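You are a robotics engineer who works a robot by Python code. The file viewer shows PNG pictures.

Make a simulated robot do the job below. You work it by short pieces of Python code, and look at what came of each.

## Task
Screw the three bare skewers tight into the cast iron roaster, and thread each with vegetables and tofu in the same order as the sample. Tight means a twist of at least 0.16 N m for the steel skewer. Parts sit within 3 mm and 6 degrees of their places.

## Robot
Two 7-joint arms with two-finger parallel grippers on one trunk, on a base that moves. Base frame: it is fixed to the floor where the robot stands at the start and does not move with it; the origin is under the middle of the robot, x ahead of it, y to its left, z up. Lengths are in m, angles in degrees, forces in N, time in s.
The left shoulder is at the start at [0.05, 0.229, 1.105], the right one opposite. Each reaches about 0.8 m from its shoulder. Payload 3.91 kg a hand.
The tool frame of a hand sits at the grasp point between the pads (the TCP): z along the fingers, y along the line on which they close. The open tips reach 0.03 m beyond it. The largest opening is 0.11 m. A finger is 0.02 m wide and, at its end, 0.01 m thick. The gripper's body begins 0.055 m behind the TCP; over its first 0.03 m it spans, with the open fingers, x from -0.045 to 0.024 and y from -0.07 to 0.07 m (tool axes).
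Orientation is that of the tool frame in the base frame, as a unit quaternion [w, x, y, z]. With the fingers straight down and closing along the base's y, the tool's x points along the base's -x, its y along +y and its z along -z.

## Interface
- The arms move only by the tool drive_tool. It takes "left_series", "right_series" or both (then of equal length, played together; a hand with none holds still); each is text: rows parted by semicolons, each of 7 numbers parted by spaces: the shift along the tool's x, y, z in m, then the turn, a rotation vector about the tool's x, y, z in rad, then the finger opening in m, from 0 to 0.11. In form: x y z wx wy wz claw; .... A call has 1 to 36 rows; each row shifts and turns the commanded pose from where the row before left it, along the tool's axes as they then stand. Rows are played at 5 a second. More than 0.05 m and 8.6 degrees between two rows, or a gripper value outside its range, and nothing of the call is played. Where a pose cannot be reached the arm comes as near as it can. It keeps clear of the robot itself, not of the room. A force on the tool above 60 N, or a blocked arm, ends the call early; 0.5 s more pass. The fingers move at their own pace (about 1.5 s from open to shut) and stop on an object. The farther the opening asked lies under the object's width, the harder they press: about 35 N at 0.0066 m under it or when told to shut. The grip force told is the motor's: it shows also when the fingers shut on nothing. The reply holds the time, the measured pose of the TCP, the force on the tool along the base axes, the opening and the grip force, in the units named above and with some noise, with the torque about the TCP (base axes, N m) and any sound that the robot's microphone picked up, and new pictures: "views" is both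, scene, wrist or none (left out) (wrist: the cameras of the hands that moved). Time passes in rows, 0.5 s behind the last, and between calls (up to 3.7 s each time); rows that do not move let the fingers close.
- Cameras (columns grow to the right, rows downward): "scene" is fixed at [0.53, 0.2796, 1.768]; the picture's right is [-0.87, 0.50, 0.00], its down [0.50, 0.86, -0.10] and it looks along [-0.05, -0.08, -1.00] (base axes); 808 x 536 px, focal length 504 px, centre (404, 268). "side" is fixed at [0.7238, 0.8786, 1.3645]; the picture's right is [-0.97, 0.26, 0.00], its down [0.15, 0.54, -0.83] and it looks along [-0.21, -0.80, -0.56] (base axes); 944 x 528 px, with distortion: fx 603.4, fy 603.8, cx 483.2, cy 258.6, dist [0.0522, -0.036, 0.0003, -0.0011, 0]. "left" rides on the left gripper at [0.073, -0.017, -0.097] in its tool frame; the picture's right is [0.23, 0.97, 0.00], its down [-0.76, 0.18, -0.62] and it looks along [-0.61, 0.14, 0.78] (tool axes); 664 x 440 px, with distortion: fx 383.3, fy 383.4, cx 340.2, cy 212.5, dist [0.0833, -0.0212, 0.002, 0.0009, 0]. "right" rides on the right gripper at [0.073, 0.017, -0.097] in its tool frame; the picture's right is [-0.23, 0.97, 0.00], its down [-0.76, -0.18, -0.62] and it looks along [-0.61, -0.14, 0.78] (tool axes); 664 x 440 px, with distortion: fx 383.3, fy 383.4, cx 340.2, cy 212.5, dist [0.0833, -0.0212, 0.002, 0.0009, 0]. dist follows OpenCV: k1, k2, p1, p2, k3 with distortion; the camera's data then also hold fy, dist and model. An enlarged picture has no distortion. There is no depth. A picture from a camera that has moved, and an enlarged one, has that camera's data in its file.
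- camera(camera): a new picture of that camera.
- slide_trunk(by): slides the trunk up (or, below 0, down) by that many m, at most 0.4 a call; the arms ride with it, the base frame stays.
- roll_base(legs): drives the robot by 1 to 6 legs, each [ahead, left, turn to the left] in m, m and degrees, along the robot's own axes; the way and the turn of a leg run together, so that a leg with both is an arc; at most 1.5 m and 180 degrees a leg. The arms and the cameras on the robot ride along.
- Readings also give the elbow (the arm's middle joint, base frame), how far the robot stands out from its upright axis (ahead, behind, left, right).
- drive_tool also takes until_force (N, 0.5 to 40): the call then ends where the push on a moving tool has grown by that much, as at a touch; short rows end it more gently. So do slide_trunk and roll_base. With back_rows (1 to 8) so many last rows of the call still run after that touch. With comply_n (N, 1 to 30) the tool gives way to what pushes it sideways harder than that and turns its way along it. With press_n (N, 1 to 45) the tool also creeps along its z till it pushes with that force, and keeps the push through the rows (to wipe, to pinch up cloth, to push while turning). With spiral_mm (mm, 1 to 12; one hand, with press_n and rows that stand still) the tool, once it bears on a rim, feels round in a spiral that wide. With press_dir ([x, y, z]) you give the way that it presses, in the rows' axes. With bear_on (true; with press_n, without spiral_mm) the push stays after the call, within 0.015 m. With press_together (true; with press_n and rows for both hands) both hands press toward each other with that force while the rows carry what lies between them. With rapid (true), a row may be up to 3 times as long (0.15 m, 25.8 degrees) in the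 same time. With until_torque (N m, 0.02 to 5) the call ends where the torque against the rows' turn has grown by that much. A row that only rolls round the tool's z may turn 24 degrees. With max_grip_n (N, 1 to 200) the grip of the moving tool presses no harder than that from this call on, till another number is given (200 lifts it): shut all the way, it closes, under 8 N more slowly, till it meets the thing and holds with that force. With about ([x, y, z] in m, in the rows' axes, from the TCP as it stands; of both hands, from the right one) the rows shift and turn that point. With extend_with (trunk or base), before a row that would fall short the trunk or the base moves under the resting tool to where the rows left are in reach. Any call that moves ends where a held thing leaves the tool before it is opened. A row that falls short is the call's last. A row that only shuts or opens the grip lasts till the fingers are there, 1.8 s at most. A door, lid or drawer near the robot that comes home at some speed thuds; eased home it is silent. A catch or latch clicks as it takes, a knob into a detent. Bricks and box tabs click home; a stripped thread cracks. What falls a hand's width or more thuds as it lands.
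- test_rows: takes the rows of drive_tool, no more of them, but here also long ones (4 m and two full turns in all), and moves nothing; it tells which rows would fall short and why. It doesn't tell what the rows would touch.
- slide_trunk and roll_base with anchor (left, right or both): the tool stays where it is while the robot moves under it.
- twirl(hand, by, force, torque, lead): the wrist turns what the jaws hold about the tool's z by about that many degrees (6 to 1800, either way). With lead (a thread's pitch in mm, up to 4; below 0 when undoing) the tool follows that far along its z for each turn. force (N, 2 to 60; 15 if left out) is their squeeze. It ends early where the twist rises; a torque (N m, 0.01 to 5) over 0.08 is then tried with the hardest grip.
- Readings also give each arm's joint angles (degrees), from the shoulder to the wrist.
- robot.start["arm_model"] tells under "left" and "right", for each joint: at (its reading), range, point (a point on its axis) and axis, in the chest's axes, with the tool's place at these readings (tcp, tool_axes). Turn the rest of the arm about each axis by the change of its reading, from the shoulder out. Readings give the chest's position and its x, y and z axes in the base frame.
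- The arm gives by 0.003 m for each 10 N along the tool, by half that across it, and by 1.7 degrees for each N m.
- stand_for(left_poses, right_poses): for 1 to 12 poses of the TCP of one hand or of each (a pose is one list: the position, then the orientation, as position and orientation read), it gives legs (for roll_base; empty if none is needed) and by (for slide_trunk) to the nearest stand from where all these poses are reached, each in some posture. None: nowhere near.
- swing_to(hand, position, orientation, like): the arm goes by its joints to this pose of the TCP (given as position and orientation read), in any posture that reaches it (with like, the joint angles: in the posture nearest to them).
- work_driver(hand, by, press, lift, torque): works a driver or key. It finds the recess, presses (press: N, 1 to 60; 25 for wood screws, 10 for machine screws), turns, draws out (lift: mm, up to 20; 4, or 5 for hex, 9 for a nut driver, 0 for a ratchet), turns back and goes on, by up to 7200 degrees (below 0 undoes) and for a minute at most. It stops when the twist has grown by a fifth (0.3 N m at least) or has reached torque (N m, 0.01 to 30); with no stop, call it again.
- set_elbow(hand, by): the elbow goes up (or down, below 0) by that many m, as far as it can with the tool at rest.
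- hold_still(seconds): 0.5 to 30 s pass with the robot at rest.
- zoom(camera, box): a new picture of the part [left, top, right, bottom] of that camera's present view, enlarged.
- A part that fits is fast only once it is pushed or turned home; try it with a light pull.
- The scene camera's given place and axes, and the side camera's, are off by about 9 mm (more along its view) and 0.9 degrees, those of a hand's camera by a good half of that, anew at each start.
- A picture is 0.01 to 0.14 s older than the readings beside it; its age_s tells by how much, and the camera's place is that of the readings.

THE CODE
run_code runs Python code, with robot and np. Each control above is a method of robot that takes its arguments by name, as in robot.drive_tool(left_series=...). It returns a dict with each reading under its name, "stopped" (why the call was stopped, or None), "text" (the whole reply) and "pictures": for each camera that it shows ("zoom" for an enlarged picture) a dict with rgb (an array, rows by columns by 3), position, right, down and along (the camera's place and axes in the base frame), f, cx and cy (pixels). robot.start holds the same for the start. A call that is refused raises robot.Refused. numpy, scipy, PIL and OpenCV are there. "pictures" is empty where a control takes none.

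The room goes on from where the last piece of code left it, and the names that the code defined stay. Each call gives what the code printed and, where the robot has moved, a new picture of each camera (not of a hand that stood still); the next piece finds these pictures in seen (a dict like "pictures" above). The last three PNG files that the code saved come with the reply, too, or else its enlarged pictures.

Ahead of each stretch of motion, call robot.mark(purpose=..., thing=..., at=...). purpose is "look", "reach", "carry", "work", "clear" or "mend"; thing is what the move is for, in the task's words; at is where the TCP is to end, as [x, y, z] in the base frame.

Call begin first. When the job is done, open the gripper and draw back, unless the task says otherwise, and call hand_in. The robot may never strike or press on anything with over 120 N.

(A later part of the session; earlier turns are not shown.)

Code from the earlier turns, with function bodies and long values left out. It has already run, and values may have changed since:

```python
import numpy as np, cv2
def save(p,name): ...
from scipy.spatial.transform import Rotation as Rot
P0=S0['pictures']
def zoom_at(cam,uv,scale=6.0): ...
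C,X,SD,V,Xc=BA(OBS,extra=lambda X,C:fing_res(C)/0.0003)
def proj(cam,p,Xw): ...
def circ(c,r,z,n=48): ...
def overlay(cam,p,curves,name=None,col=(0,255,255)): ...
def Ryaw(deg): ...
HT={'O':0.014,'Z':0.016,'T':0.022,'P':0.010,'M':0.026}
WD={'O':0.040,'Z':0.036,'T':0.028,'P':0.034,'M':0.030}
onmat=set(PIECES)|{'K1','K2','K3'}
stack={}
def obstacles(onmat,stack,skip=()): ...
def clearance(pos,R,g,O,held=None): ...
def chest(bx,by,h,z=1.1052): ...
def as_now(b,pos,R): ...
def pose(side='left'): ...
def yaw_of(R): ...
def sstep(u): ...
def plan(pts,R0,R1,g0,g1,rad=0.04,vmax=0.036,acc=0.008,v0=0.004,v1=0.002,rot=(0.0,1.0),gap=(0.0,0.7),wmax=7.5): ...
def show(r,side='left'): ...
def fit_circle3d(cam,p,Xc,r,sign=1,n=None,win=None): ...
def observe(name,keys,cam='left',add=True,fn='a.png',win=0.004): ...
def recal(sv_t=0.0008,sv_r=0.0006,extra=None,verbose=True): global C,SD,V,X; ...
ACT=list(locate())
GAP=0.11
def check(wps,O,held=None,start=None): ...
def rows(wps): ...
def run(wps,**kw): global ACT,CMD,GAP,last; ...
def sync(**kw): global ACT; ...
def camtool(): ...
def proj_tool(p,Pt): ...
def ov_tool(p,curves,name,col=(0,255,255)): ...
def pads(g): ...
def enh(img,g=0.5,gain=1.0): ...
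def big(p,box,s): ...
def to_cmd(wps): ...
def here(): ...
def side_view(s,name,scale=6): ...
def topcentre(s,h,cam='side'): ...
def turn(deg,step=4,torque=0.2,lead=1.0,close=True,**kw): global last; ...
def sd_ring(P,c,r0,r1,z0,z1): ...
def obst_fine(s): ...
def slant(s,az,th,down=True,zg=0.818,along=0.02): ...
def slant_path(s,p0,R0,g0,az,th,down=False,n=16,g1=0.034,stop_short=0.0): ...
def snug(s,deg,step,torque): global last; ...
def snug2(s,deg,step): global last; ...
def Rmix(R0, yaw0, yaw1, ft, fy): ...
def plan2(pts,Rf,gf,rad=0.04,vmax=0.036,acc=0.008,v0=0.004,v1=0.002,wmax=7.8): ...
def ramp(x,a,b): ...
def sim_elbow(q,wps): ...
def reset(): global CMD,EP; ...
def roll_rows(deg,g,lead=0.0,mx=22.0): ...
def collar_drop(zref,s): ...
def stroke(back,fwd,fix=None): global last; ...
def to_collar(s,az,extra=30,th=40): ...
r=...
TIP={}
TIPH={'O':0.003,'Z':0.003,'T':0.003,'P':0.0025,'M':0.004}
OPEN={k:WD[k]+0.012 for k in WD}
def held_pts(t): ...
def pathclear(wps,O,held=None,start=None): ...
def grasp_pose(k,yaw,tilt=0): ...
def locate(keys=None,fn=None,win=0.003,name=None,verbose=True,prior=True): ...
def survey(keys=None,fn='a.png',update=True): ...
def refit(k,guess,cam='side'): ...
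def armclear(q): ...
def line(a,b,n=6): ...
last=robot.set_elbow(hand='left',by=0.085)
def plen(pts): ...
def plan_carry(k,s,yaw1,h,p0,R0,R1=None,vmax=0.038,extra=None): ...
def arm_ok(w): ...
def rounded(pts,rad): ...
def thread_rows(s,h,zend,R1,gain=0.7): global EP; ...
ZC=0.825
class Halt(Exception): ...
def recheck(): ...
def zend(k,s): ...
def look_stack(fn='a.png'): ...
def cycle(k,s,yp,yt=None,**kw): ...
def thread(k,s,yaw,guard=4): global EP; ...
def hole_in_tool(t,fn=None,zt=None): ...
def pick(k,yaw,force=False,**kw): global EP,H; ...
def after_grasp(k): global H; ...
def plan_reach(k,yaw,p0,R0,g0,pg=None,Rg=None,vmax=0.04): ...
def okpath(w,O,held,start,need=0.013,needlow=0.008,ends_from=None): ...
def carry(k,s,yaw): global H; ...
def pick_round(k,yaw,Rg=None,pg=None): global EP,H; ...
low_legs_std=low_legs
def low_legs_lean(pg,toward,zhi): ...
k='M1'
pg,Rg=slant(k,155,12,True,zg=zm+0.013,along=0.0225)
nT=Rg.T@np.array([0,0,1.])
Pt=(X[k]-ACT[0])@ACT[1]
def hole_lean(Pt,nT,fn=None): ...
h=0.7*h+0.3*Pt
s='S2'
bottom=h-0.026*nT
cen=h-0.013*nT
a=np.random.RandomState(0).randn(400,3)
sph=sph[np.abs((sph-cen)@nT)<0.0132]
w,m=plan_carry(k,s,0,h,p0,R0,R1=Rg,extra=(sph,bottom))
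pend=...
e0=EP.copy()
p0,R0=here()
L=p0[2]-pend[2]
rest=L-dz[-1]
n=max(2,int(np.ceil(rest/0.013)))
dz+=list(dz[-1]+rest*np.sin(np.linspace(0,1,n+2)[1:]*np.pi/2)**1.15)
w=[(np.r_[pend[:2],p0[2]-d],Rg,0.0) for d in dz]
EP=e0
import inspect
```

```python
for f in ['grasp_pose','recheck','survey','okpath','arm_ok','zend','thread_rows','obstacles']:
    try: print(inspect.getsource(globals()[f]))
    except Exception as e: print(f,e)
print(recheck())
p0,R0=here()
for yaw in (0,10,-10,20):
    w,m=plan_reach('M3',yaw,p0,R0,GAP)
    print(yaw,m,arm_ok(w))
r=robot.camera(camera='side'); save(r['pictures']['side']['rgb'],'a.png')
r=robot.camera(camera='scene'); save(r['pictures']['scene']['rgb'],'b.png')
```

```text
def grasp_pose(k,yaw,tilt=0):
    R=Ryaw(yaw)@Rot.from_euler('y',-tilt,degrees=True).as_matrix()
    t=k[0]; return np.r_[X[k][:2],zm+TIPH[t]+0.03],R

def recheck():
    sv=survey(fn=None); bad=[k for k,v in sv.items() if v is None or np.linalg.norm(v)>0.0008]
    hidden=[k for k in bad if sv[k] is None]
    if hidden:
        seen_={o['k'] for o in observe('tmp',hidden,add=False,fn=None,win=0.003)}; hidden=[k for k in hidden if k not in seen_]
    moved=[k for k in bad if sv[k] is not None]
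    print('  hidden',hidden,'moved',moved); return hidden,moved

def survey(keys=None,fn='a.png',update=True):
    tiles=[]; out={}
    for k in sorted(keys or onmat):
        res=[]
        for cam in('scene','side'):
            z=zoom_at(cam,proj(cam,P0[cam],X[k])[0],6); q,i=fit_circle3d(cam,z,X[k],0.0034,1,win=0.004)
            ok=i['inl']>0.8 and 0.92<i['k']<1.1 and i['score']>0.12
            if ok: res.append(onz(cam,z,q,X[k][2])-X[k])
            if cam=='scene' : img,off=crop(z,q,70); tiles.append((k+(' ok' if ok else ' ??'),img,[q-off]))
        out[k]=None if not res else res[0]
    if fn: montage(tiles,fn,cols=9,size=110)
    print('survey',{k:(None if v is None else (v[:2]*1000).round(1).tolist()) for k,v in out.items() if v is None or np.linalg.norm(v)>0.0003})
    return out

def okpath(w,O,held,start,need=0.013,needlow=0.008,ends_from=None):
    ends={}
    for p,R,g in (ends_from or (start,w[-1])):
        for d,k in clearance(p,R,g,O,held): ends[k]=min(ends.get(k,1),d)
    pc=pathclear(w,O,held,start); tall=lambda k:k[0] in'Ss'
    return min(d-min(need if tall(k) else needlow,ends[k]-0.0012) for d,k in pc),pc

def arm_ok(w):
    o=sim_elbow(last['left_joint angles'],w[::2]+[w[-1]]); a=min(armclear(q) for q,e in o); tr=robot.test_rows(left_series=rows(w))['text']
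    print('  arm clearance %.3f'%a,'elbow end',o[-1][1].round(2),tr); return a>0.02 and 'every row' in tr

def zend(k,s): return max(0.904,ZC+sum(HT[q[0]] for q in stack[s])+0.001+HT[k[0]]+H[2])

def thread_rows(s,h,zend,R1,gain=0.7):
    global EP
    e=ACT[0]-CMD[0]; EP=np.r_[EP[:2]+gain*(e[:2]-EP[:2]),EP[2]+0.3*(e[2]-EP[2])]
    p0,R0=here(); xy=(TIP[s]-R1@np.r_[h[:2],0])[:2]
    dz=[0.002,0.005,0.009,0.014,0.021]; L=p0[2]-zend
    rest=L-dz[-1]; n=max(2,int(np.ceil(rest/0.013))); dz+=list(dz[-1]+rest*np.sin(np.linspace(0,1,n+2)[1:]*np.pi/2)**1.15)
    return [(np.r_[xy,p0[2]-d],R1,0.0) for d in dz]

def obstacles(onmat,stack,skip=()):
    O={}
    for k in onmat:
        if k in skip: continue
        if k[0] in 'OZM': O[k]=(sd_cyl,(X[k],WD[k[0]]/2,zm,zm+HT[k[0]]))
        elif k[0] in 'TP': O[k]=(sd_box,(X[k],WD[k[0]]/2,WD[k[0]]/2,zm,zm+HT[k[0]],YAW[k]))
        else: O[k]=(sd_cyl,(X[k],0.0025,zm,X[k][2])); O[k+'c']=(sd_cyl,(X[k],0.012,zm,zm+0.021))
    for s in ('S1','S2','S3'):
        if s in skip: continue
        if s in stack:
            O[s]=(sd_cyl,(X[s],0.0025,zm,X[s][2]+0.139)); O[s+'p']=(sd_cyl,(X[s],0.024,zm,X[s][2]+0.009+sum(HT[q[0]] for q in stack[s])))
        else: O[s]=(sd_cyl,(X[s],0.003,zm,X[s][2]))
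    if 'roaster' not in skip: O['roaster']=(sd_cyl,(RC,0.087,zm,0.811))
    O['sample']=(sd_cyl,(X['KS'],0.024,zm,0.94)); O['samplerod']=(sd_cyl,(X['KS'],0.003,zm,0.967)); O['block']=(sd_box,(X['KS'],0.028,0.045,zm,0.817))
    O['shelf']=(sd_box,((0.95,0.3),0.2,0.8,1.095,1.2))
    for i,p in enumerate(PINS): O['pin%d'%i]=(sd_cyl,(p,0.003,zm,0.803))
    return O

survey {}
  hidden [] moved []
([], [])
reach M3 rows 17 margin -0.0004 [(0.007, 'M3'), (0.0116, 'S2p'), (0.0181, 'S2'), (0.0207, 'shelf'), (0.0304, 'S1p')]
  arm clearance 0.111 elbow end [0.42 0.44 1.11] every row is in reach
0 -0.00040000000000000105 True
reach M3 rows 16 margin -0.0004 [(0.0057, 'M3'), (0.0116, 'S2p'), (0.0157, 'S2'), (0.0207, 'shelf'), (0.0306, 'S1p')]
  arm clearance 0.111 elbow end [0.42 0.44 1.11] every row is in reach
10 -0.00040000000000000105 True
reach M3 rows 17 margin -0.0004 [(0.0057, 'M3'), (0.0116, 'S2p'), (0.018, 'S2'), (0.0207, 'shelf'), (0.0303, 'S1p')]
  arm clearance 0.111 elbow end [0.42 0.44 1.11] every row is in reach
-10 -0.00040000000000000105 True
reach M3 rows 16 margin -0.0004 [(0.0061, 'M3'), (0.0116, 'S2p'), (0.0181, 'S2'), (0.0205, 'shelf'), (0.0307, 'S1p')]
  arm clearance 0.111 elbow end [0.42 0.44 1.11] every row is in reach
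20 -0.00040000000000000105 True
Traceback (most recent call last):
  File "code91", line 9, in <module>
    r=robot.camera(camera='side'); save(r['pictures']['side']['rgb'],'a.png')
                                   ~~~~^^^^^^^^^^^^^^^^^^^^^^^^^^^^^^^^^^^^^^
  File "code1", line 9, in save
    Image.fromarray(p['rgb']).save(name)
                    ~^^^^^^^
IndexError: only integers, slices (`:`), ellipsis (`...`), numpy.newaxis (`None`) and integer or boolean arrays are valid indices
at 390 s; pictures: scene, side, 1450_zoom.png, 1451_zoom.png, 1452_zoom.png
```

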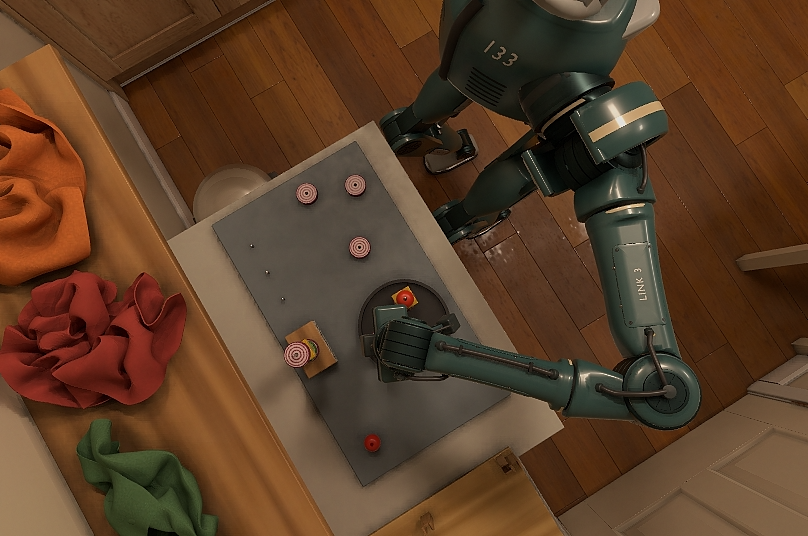

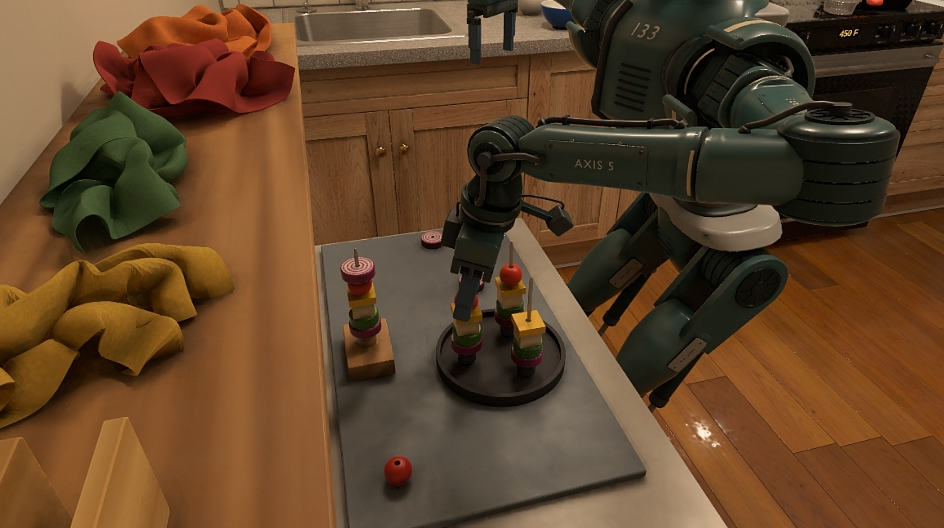

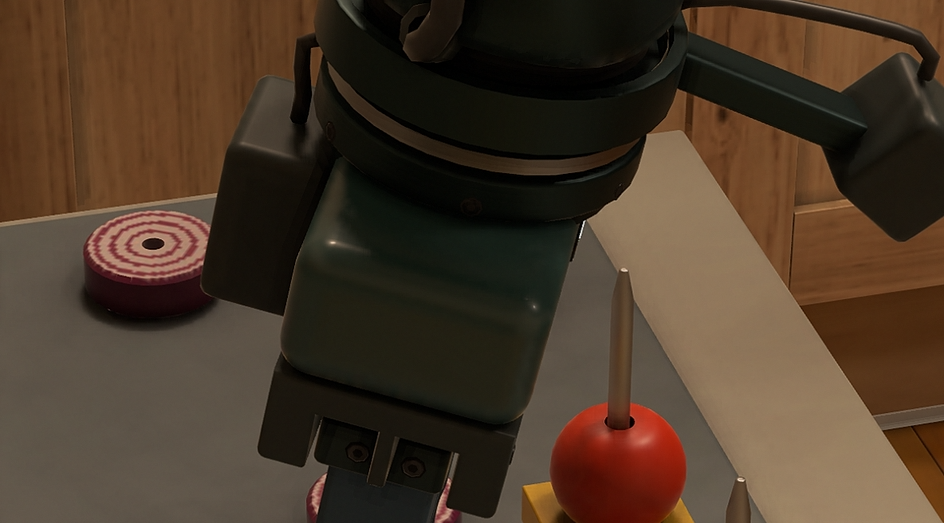

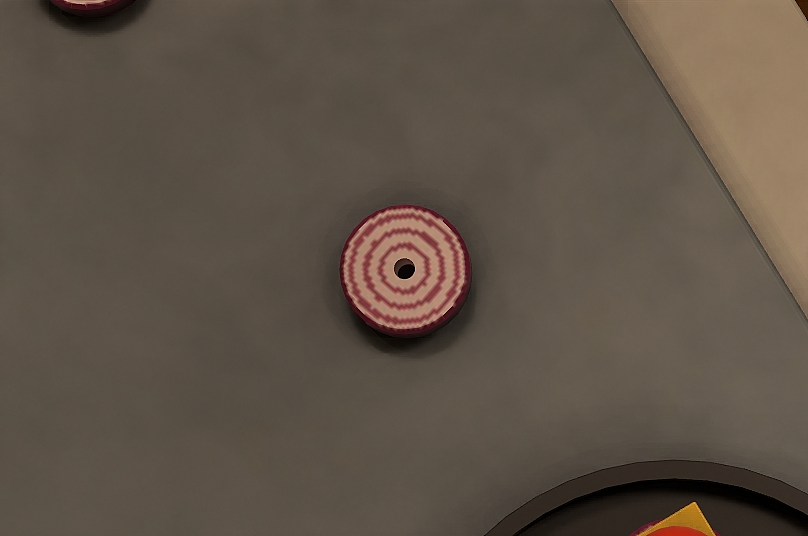

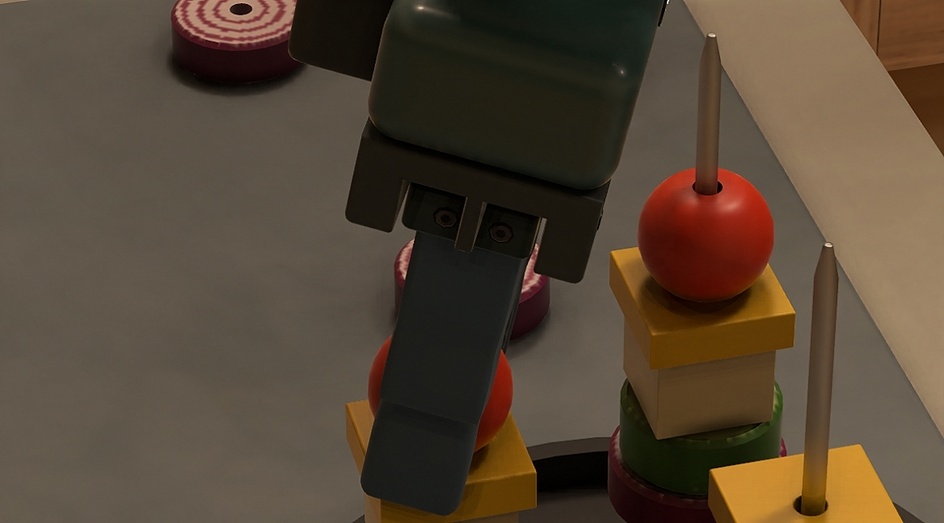

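```python
print(TIPH,HT,WD,OPEN)
for yaw in (0,10,20):
    pg,Rg=grasp_pose('M3',yaw)
    h=np.array([0,0,0.03+TIPH['M']-HT['M']])
    om=set(onmat); onmat.discard('M3')
    for y2 in (yaw,):
        w,m=plan_carry('M3','S3',y2,h,pg,Rg)
        print(yaw,y2,m,[np.round(x[0],3).tolist() for x in w])
    onmat|=om
p0,R0=here()
w,m=plan_reach('M3',0,p0,R0,GAP)
for p,R,g in w: print(p.round(3),Rot.from_matrix(Ryaw(0).T@R).as_rotvec(degrees=True).round(1),round(g,3))
print(zend('M3','S3'))
```

```text
{'O': 0.003, 'Z': 0.003, 'T': 0.003, 'P': 0.0025, 'M': 0.004} {'O': 0.014, 'Z': 0.016, 'T': 0.022, 'P': 0.01, 'M': 0.026} {'O': 0.04, 'Z': 0.0376, 'T': 0.028, 'P': 0.034, 'M': 0.03} {'O': 0.052000000000000005, 'Z': 0.049, 'T': 0.04, 'P': 0.046, 'M': 0.041999999999999996}
carry M3 -> S3 rows 14 margin 0.0012 [(0.0041, 'S3'), (0.022, 'shelf'), (0.0454, 'S2'), (0.0478, 'S2p'), (0.0545, 'S1')]
0 0 0.001168732452063421 [[0.702, 0.443, 0.832], [0.7, 0.442, 0.844], [0.685, 0.435, 0.849], [0.667, 0.425, 0.861], [0.65, 0.414, 0.884], [0.631, 0.403, 0.911], [0.612, 0.391, 0.939], [0.594, 0.379, 0.967], [0.574, 0.367, 0.992], [0.553, 0.354, 1.008], [0.534, 0.342, 1.012], [0.52, 0.333, 1.007], [0.516, 0.331, 0.997], [0.516, 0.331, 0.992]]
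carry M3 -> S3 rows 14 margin 0.0012 [(0.0041, 'S3'), (0.022, 'shelf'), (0.0469, 'S2p'), (0.0477, 'S2'), (0.0533, 'S1')]
10 10 0.001168732452063421 [[0.702, 0.443, 0.832], [0.7, 0.442, 0.844], [0.685, 0.435, 0.849], [0.667, 0.425, 0.861], [0.65, 0.414, 0.884], [0.631, 0.403, 0.911], [0.612, 0.391, 0.939], [0.594, 0.379, 0.967], [0.574, 0.367, 0.992], [0.553, 0.354, 1.008], [0.534, 0.342, 1.012], [0.52, 0.333, 1.007], [0.516, 0.331, 0.997], [0.516, 0.331, 0.992]]
carry M3 -> S3 rows 14 margin 0.0012 [(0.0041, 'S3'), (0.0221, 'shelf'), (0.0468, 'S2p'), (0.05, 'S2'), (0.0526, 'S1')]
20 20 0.001168732452063421 [[0.702, 0.443, 0.832], [0.7, 0.442, 0.844], [0.685, 0.435, 0.849], [0.667, 0.425, 0.861], [0.65, 0.414, 0.884], [0.631, 0.403, 0.911], [0.612, 0.391, 0.939], [0.594, 0.379, 0.967], [0.574, 0.367, 0.992], [0.553, 0.354, 1.008], [0.534, 0.342, 1.012], [0.52, 0.333, 1.007], [0.516, 0.331, 0.997], [0.516, 0.331, 0.992]]
reach M3 rows 17 margin -0.0004 [(0.007, 'M3'), (0.0116, 'S2p'), (0.0181, 'S2'), (0.0207, 'shelf'), (0.0304, 'S1p')]
[0.581 0.291 0.93 ] [  2.6 -11.8  24.9] 0.042
[0.581 0.291 0.944] [  2.6 -11.8  24.8] 0.042
[0.581 0.291 0.966] [  2.5 -11.3  23.9] 0.042
[0.582 0.291 0.993] [  2.4 -10.6  22.4] 0.042
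[0.589 0.301 1.01 ] [  2.2 -10.   21. ] 0.042
[0.606 0.323 1.014] [ 2.  -8.9 18.8] 0.042
[0.629 0.356 1.014] [ 1.6 -7.4 15.5] 0.042
[0.652 0.386 1.01 ] [ 1.3 -5.8 12.1] 0.042
[0.665 0.408 0.995] [ 1.  -4.5  9.5] 0.042
[0.672 0.422 0.965] [ 0.7 -3.2  6.7] 0.042
[0.672 0.43  0.926] [ 0.4 -1.7  3.7] 0.042
[0.672 0.436 0.89 ] [ 0.1 -0.7  1.4] 0.042
[0.675 0.442 0.862] [ 0.  -0.   0.1] 0.042
[0.688 0.443 0.85 ] [ 0. -0.  0.] 0.042
[0.701 0.443 0.843] [ 0. -0.  0.] 0.042
[0.702 0.443 0.83 ] [ 0. -0.  0.] 0.042
[0.702 0.443 0.825] [ 0. -0.  0.] 0.042
0.9361593773474163
at 390 s; pictures: none, as the robot has not moved
```

```python
pick_round('M3',0); after_grasp('M3'); print(H, last['left_finger_gap'])
```

```text
survey {}
  hidden [] moved []
reach M3 rows 17 margin -0.0004 [(0.007, 'M3'), (0.0116, 'S2p'), (0.0181, 'S2'), (0.0207, 'shelf'), (0.0304, 'S1p')]
  arm clearance 0.111 elbow end [0.42 0.44 1.11] every row is in reach
t 393.3 stop None pos [0.7024, 0.4426, 0.8294] F [-0.5, -0.1, -0.6] T [-0.04, -0.03, 0.02] gap 0.0414 gripF 0.1 q [93.3, 51.5, -118.0, 54.1, 107.4, -71.1, 2.9] elb [0.417, 0.4417, 1.1108] chest [0.1295, -0.0028, 1.1089]
locate n=1 [0.7029 0.4433 0.8296] yaw -0.17 zaxis [-0.12 -0.13] corr [ 0.64 -0.97  0.58] [-0.01 -0.02 -0.01] rms 0.01
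  off plan mm [ 0.99  0.05 -0.34] deg [-0.14  0.12 -0.17]  act-cmd [ 0.63 -0.72 -0.59]
t 394.6 stop None pos [0.7019, 0.4435, 0.825] F [-0.8, -0.9, -0.1] T [0.0, 0.01, 0.01] gap 0.0304 gripF 8.8 q [92.8, 51.5, -117.9, 54.1, 107.3, -70.7, 3.0] elb [0.4189, 0.4397, 1.1081] chest [0.1295, -0.0028, 1.1089]
locate n=0 [0.7016 0.4437 0.8251] yaw -0.13 zaxis [-0.08 -0.17] corr [ 0.33 -0.24 -0.12] [-0. -0. -0.] rms 0.00
  off plan mm [-0.36  0.47  0.19] deg [-0.17  0.08 -0.13]  act-cmd [ 0.02 -0.26 -0.06]
hole in tool [ 0.16 -0.08  8.22] {'k': 0.99, 'inl': 1.0, 'score': 0.251}
[ 1.58354570e-04 -8.07614702e-05  8.22034819e-03] 0.0304
at 395 s; pictures: scene, left, side, 1466_zoom.png, 1470_zoom.png, 1476_zoom.png
```

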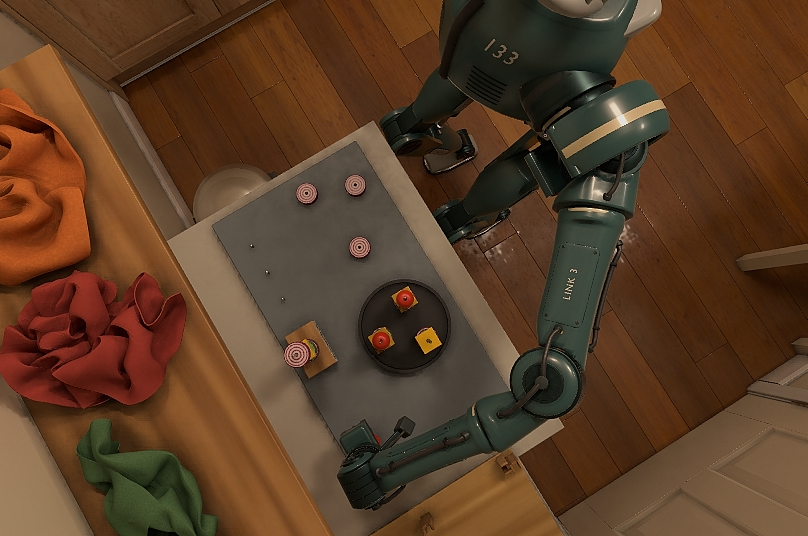

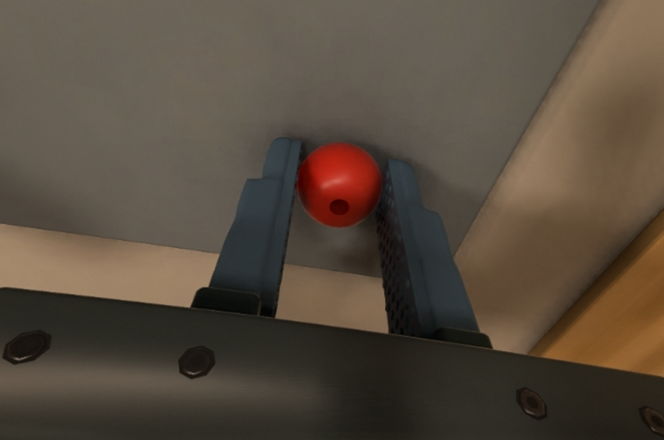

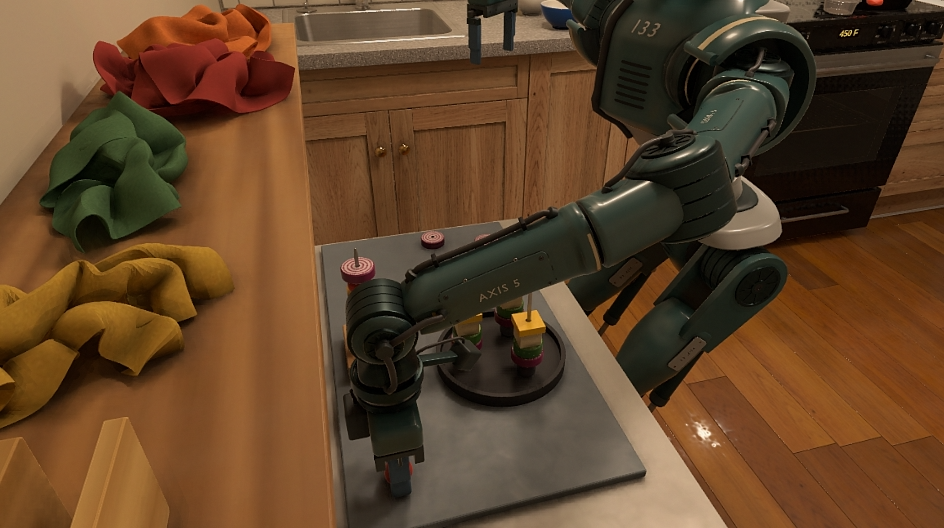

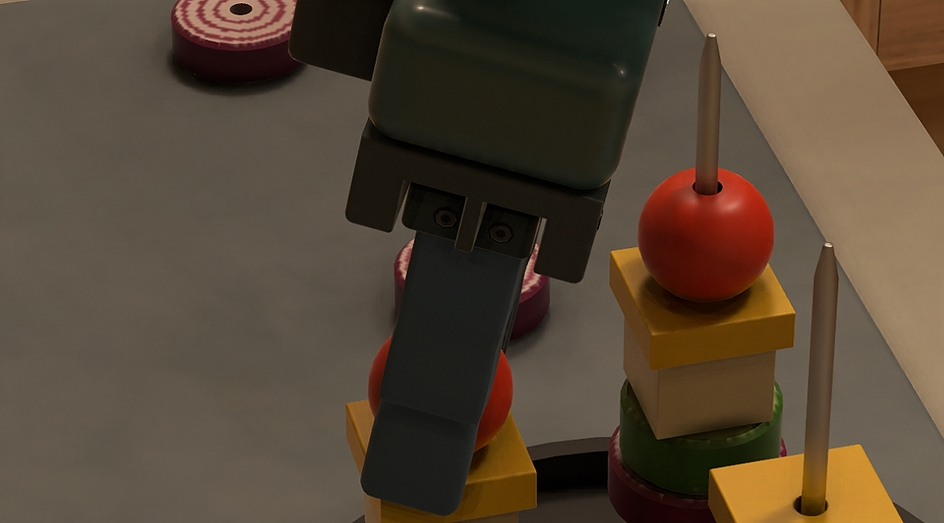

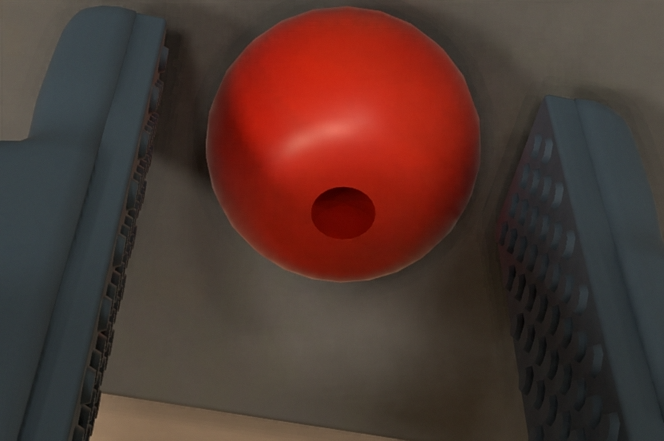

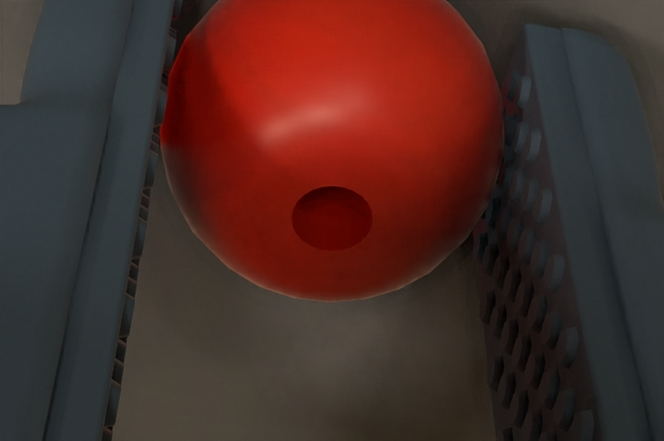

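```python
carry('M3','S3',0); thread('M3','S3',0); look_stack('a.png')
```

```text
carry M3 -> S3 rows 14 margin 0.0012 [(0.0041, 'S3'), (0.0222, 'shelf'), (0.0454, 'S2'), (0.0478, 'S2p'), (0.0546, 'S1')]
  arm clearance 0.114 elbow end [0.28 0.52 1.14] every row is in reach
t 397.8 stop None pos [0.5165, 0.3305, 0.9925] F [0.1, 0.1, -0.3] T [0.0, -0.01, -0.02] gap 0.0303 gripF 9.5 q [125.4, 78.6, -114.6, 118.3, 100.8, -95.9, 42.5] elb [0.2825, 0.5175, 1.1485] chest [0.1295, -0.0028, 1.1088]
locate n=0 [0.5163 0.3311 0.9922] yaw -0.16 zaxis [-0.14 -0.01] corr [ 0.22 -0.61  0.34] [-0.01 -0.01 -0.01] rms 0.00
  off plan mm [-0.25  0.21  0.08] deg [-0.01  0.14 -0.16]  act-cmd [-0.61 -0.56 -0.17]
hole in tool [ 0.16 -0.08  8.22] {'k': 0.989, 'inl': 1.0, 'score': 0.3}
  tip - hole [-0.35 -0.21]
t 401.5 stop None pos [0.5157, 0.3306, 0.9231] F [0.6, -0.8, 0.6] T [-0.01, -0.02, -0.05] gap 0.0423 gripF 0.1 q [116.5, 79.8, -118.1, 119.8, 93.1, -86.1, 42.6] elb [0.2827, 0.5209, 1.1325] chest [0.1295, -0.0028, 1.1088]
locate n=0 [0.5166 0.3313 0.9226] yaw -0.10 zaxis [-0.22 -0.06] corr [-0.85 -0.7   0.5 ] [-0.01  0.01 -0.01] rms 0.00
  off plan mm [0.02 0.41 0.38] deg [-0.06  0.22 -0.1 ]  act-cmd [-0.43 -0.29  0.16]
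at 402 s; pictures: scene, left, side, a.png
```

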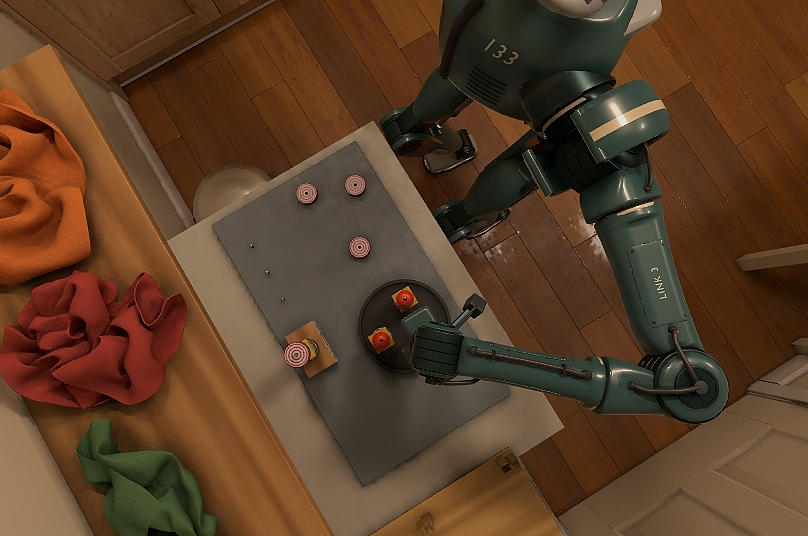

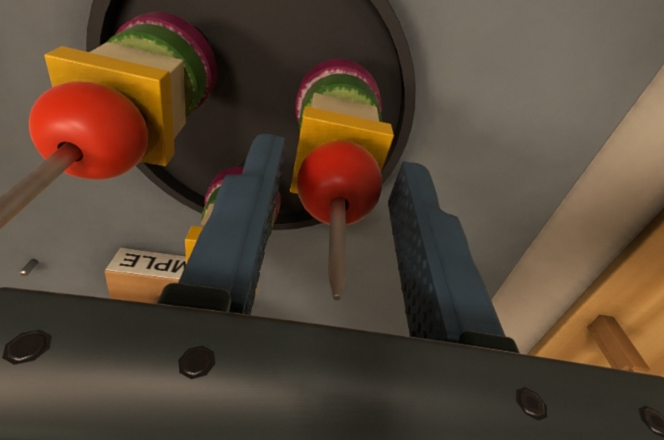

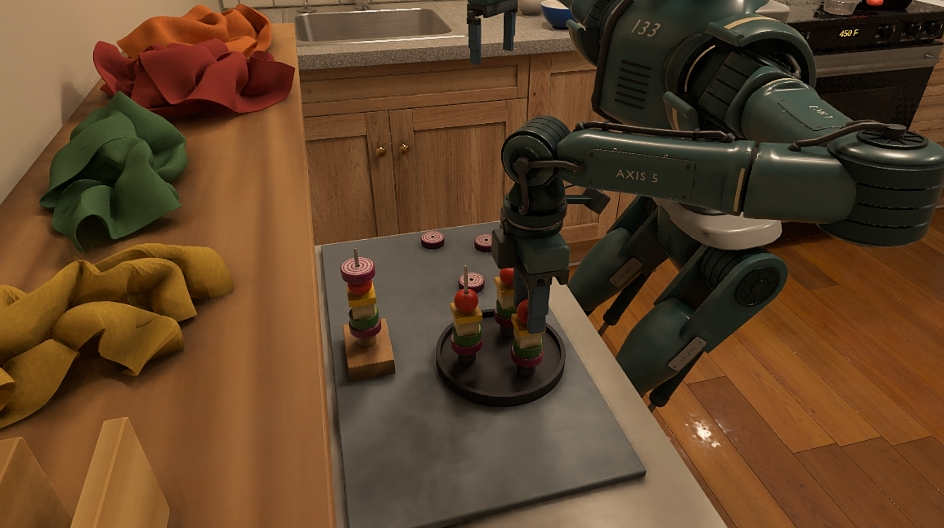

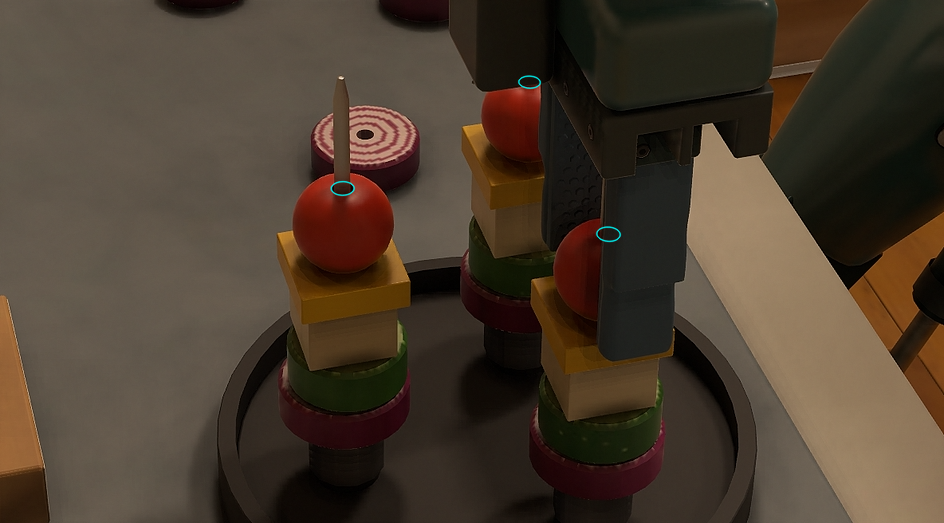

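```python
p0,R0=here()
for k in ('O5','O2','O3'):
    for yaw in (0,-15,-30):
        w,m=plan_reach(k,yaw,p0,R0,GAP); print(k,yaw,m,arm_ok(w))
```

```text
reach O5 rows 16 margin 0.0005 [(0.007, 'O5'), (0.0125, 'S3p'), (0.0133, 'S1'), (0.0155, 'S3'), (0.0294, 'S1p')]
  arm clearance 0.065 elbow end [0.46 0.38 1.14] every row is in reach
O5 0 0.0005000000000000004 True
reach O5 rows 16 margin 0.0005 [(0.007, 'O5'), (0.0125, 'S3p'), (0.014, 'S1'), (0.0155, 'S3'), (0.0294, 'S1p')]
  arm clearance 0.064 elbow end [0.46 0.38 1.13] every row is in reach
O5 -15 0.0005000000000000004 True
reach O5 rows 16 margin 0.0005 [(0.007, 'O5'), (0.0125, 'S3p'), (0.0156, 'S3'), (0.0159, 'S1'), (0.0294, 'S1p')]
  arm clearance 0.063 elbow end [0.46 0.38 1.13] every row is in reach
O5 -30 0.0005000000000000004 True
reach O2 rows 19 margin 0.0003 [(0.007, 'O2'), (0.0123, 'S3p'), (0.0154, 'S3'), (0.021, 'S1'), (0.0293, 'S1p')]
  arm clearance 0.108 elbow end [0.5  0.24 1.13] every row is in reach
O2 0 0.0002999999999999999 True
reach O2 rows 19 margin 0.0003 [(0.007, 'O2'), (0.0123, 'S3p'), (0.0155, 'S3'), (0.021, 'S1'), (0.0293, 'S1p')]
  arm clearance 0.106 elbow end [0.5  0.24 1.13] every row is in reach
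O2 -15 0.0002999999999999999 True
reach O2 rows 19 margin 0.0003 [(0.007, 'O2'), (0.0123, 'S3p'), (0.0155, 'S3'), (0.021, 'S1'), (0.0293, 'S1p')]
  arm clearance 0.103 elbow end [0.5  0.24 1.12] every row is in reach
O2 -30 0.0002999999999999999 True
reach O3 rows 18 margin 0.0001 [(0.007, 'O3'), (0.0121, 'S3p'), (0.0154, 'S3'), (0.0181, 'S1'), (0.0292, 'S1p')]
  arm clearance 0.105 elbow end [0.5  0.28 1.14] every row is in reach
O3 0 9.99999999999994e-05 True
reach O3 rows 18 margin 0.0001 [(0.007, 'O3'), (0.0121, 'S3p'), (0.0154, 'S3'), (0.0182, 'S1'), (0.0292, 'S1p')]
  arm clearance 0.103 elbow end [0.5  0.28 1.14] every row is in reach
O3 -15 9.99999999999994e-05 True
reach O3 rows 18 margin 0.0001 [(0.007, 'O3'), (0.0121, 'S3p'), (0.0154, 'S3'), (0.0182, 'S1'), (0.0292, 'S1p')]
  arm clearance 0.101 elbow end [0.5  0.28 1.14] every row is in reach
O3 -30 9.99999999999994e-05 True
at 402 s; pictures: scene, side
```

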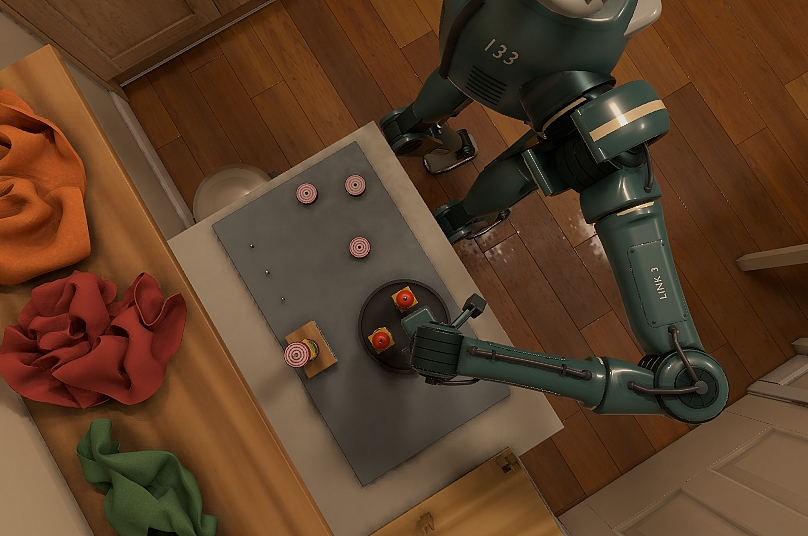

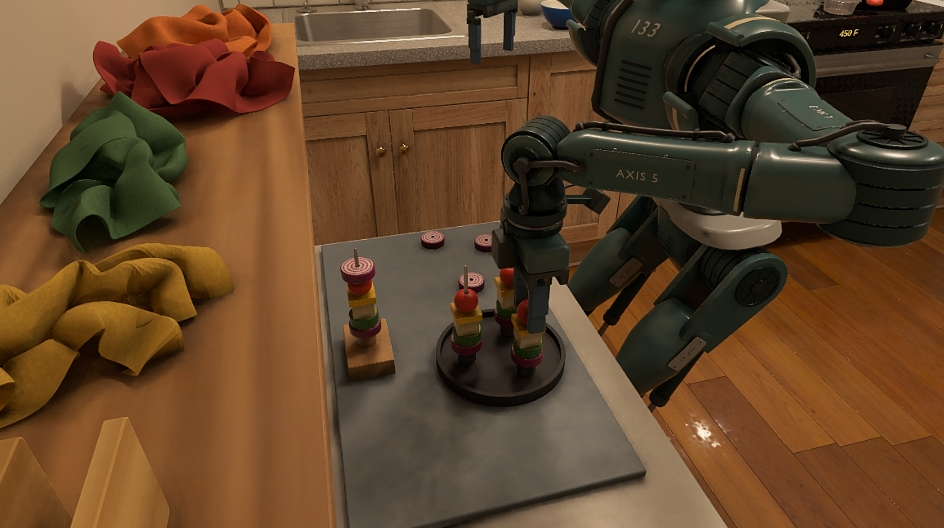

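```python
cycle('O5','S3',-10); look_stack('a.png')
```

```text
survey {}
  hidden [] moved []
reach O5 rows 16 margin 0.0005 [(0.007, 'O5'), (0.0125, 'S3p'), (0.0136, 'S1'), (0.0155, 'S3'), (0.0294, 'S1p')]
  arm clearance 0.064 elbow end [0.46 0.38 1.13] every row is in reach
t 406.4 stop None pos [0.535, 0.1171, 0.8244] F [0.2, -0.1, -0.6] T [-0.01, -0.03, -0.04] gap 0.0409 gripF 9.3 q [101.1, 36.6, -121.4, 113.2, 88.6, -63.9, 68.4] elb [0.4626, 0.3792, 1.1482] chest [0.1292, -0.0013, 1.1068]
locate n=0 [0.5355 0.1175 0.8244] yaw -9.88 zaxis [0.05 0.01] corr [-0.48 -0.43 -0.03] [-0.01  0.01 -0.01] rms 0.00
  off plan mm [-0.68  0.55  0.5 ] deg [ 0.01 -0.05  0.12]  act-cmd [-1.07  0.02  0.45]
hole in tool [-0.68  0.05 19.5 ] {'k': 0.985, 'inl': 0.736, 'score': 0.097}
carry O5 -> S3 rows 14 margin 0.0012 [(0.0041, 'S3'), (0.0153, 'S1'), (0.028, 'S1p'), (0.0499, 'S2'), (0.0537, 'roaster')]
  arm clearance 0.074 elbow end [0.28 0.52 1.15] every row is in reach
t 409.5 stop None pos [0.5157, 0.3299, 0.9916] F [0.5, 0.1, -0.4] T [0.01, -0.01, 0.0] gap 0.0409 gripF 9.0 q [126.5, 78.7, -115.7, 118.4, 100.7, -95.8, 32.6] elb [0.2841, 0.5185, 1.1488] chest [0.1285, -0.0024, 1.1085]
locate n=0 [0.5157 0.3309 0.9916] yaw -9.93 zaxis [-0.1   0.03] corr [-0.   -1.02 -0.03] [-0.01  0.   -0.01] rms 0.00
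  off plan mm [0.02 0.03 0.56] deg [0.03 0.1  0.07]  act-cmd [-0.38 -0.5   0.51]
hole in tool [-0.75  0.07 19.5 ] {'k': 0.992, 'inl': 1.0, 'score': 0.3}
  tip - hole [ 0.01 -0.06]
t 412.1 stop None pos [0.5146, 0.3302, 0.9486] F [-0.2, -0.5, 0.5] T [0.01, 0.0, -0.03] gap 0.052 gripF 0.0 q [120.9, 79.8, -117.9, 120.0, 95.8, -89.8, 32.8] elb [0.2788, 0.5192, 1.1372] chest [0.1285, -0.0024, 1.1085]
locate n=0 [0.5151 0.3304 0.9483] yaw -10.00 zaxis [-0.09  0.07] corr [-0.51 -0.16  0.26] [-0.  0. -0.] rms 0.00
  off plan mm [-0.5  -0.53  0.84] deg [0.07 0.09 0.  ]  act-cmd [-0.89 -1.04  0.97]
at 412 s; pictures: scene, left, side, a.png
```

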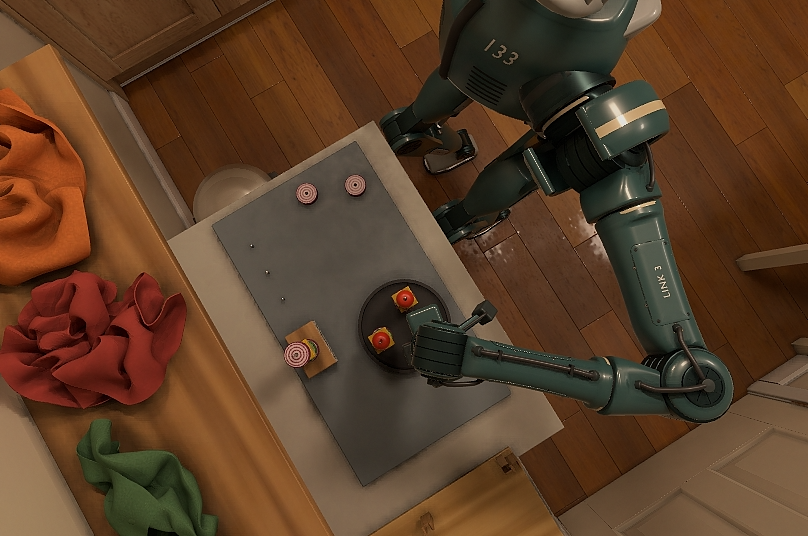

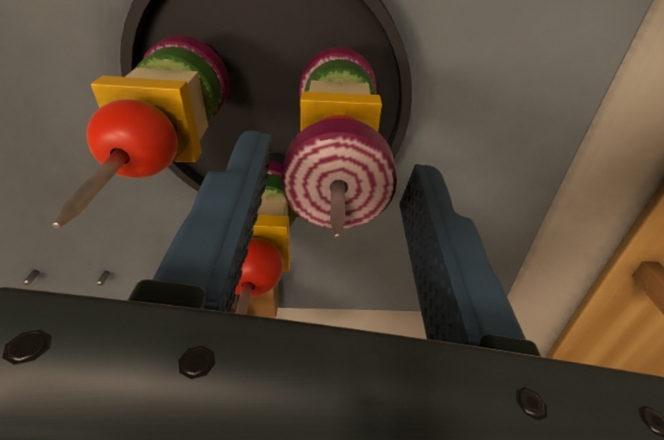

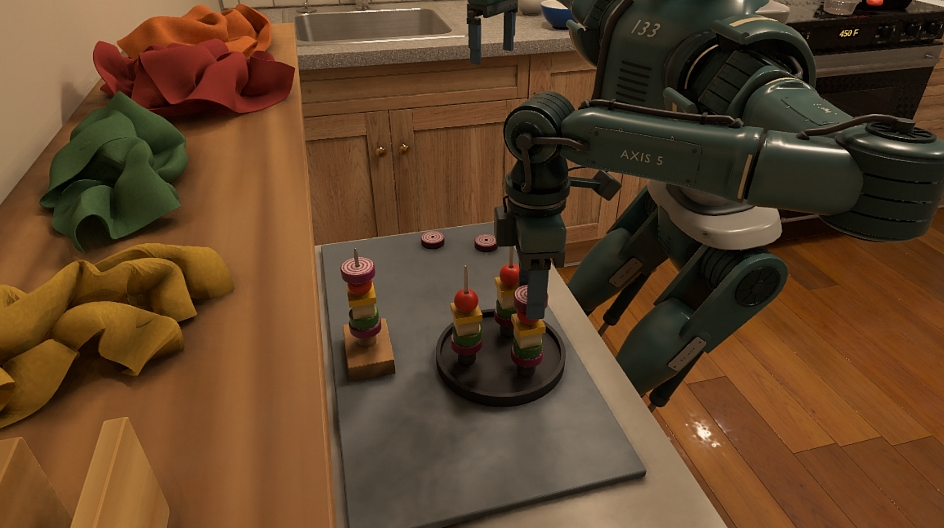

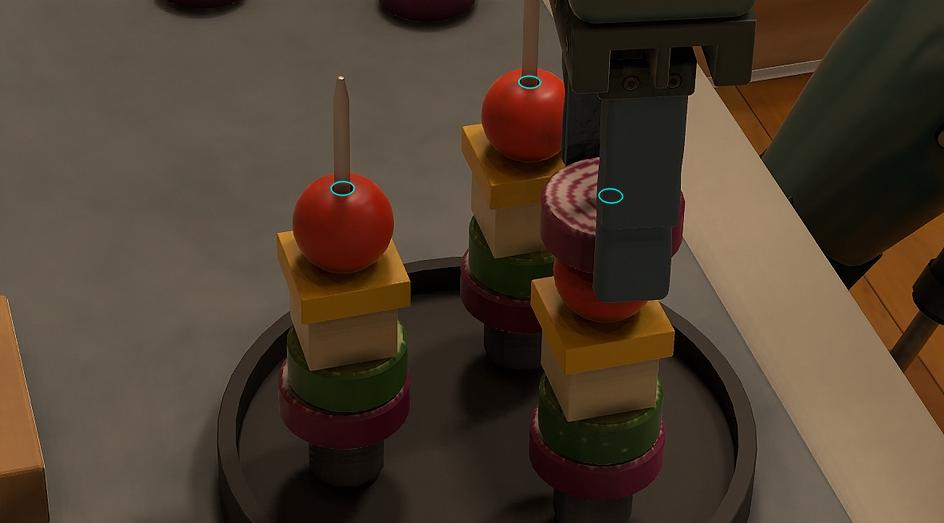

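```python
cycle('O2','S2',-10); look_stack('a.png')
```

```text
survey {}
  hidden [] moved []
reach O2 rows 18 margin 0.0012 [(0.007, 'O2'), (0.0158, 'S1'), (0.019, 'S3'), (0.022, 'S3p'), (0.0401, 'S1p')]
  arm clearance 0.108 elbow end [0.5  0.24 1.13] every row is in reach
t 417.4 stop None pos [0.5702, -0.0265, 0.8236] F [-0.4, 0.0, 0.0] T [-0.01, 0.01, 0.0] gap 0.0404 gripF 7.7 q [97.3, 10.1, -116.4, 89.6, 98.2, -65.3, 69.8] elb [0.5044, 0.2414, 1.1349] chest [0.1288, -0.0019, 1.1065]
locate n=0 [ 0.5705 -0.026   0.8238] yaw -10.01 zaxis [-0.02  0.12] corr [-0.32 -0.49 -0.19] [-0.01  0.01 -0.01] rms 0.00
  off plan mm [-0.15  0.75 -0.15] deg [ 0.12  0.02 -0.01]  act-cmd [-0.79 -0.04  0.31]
hole in tool [-0.5   0.05 18.91] {'k': 0.995, 'inl': 0.736, 'score': 0.126}
carry O2 -> S2 rows 16 margin 0.0012 [(0.0042, 'S2'), (0.049, 'S3p'), (0.0521, 'S1'), (0.0557, 'O3'), (0.0586, 'S3')]
  arm clearance 0.118 elbow end [0.35 0.48 1.18] every row is in reach
t 421.1 stop None pos [0.5862, 0.2889, 0.9906] F [0.5, -0.3, 0.8] T [0.03, 0.0, 0.0] gap 0.0404 gripF 8.2 q [120.9, 62.4, -115.7, 104.7, 103.9, -88.8, 32.9] elb [0.355, 0.4775, 1.1849] chest [0.1294, -0.002, 1.1097]
locate n=0 [0.5861 0.2895 0.9909] yaw -9.90 zaxis [-0.09  0.05] corr [ 0.08 -0.56 -0.3 ] [-0.01  0.   -0.01] rms 0.00
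  off plan mm [ 0.43  0.4  -0.24] deg [0.05 0.09 0.1 ]  act-cmd [-0.21 -0.38  0.22]
hole in tool [-0.54  0.05 18.91] {'k': 0.992, 'inl': 1.0, 'score': 0.3}
  tip - hole [ 0.33 -0.5 ]
t 423.7 stop None pos [0.5865, 0.2887, 0.9471] F [0.3, -0.1, 0.0] T [-0.03, -0.02, -0.03] gap 0.0519 gripF 0.0 q [115.6, 63.0, -117.0, 106.1, 99.9, -83.4, 33.7] elb [0.3573, 0.4797, 1.171] chest [0.1294, -0.002, 1.1097]
locate n=0 [0.5864 0.2892 0.9462] yaw -9.95 zaxis [-0.1   0.08] corr [ 0.15 -0.5   0.86] [-0.01 -0.01 -0.01] rms 0.00
  off plan mm [ 0.71  0.14 -0.67] deg [0.08 0.1  0.05]  act-cmd [ 0.22 -0.5  -0.29]
at 424 s; pictures: scene, left, side, a.png
```

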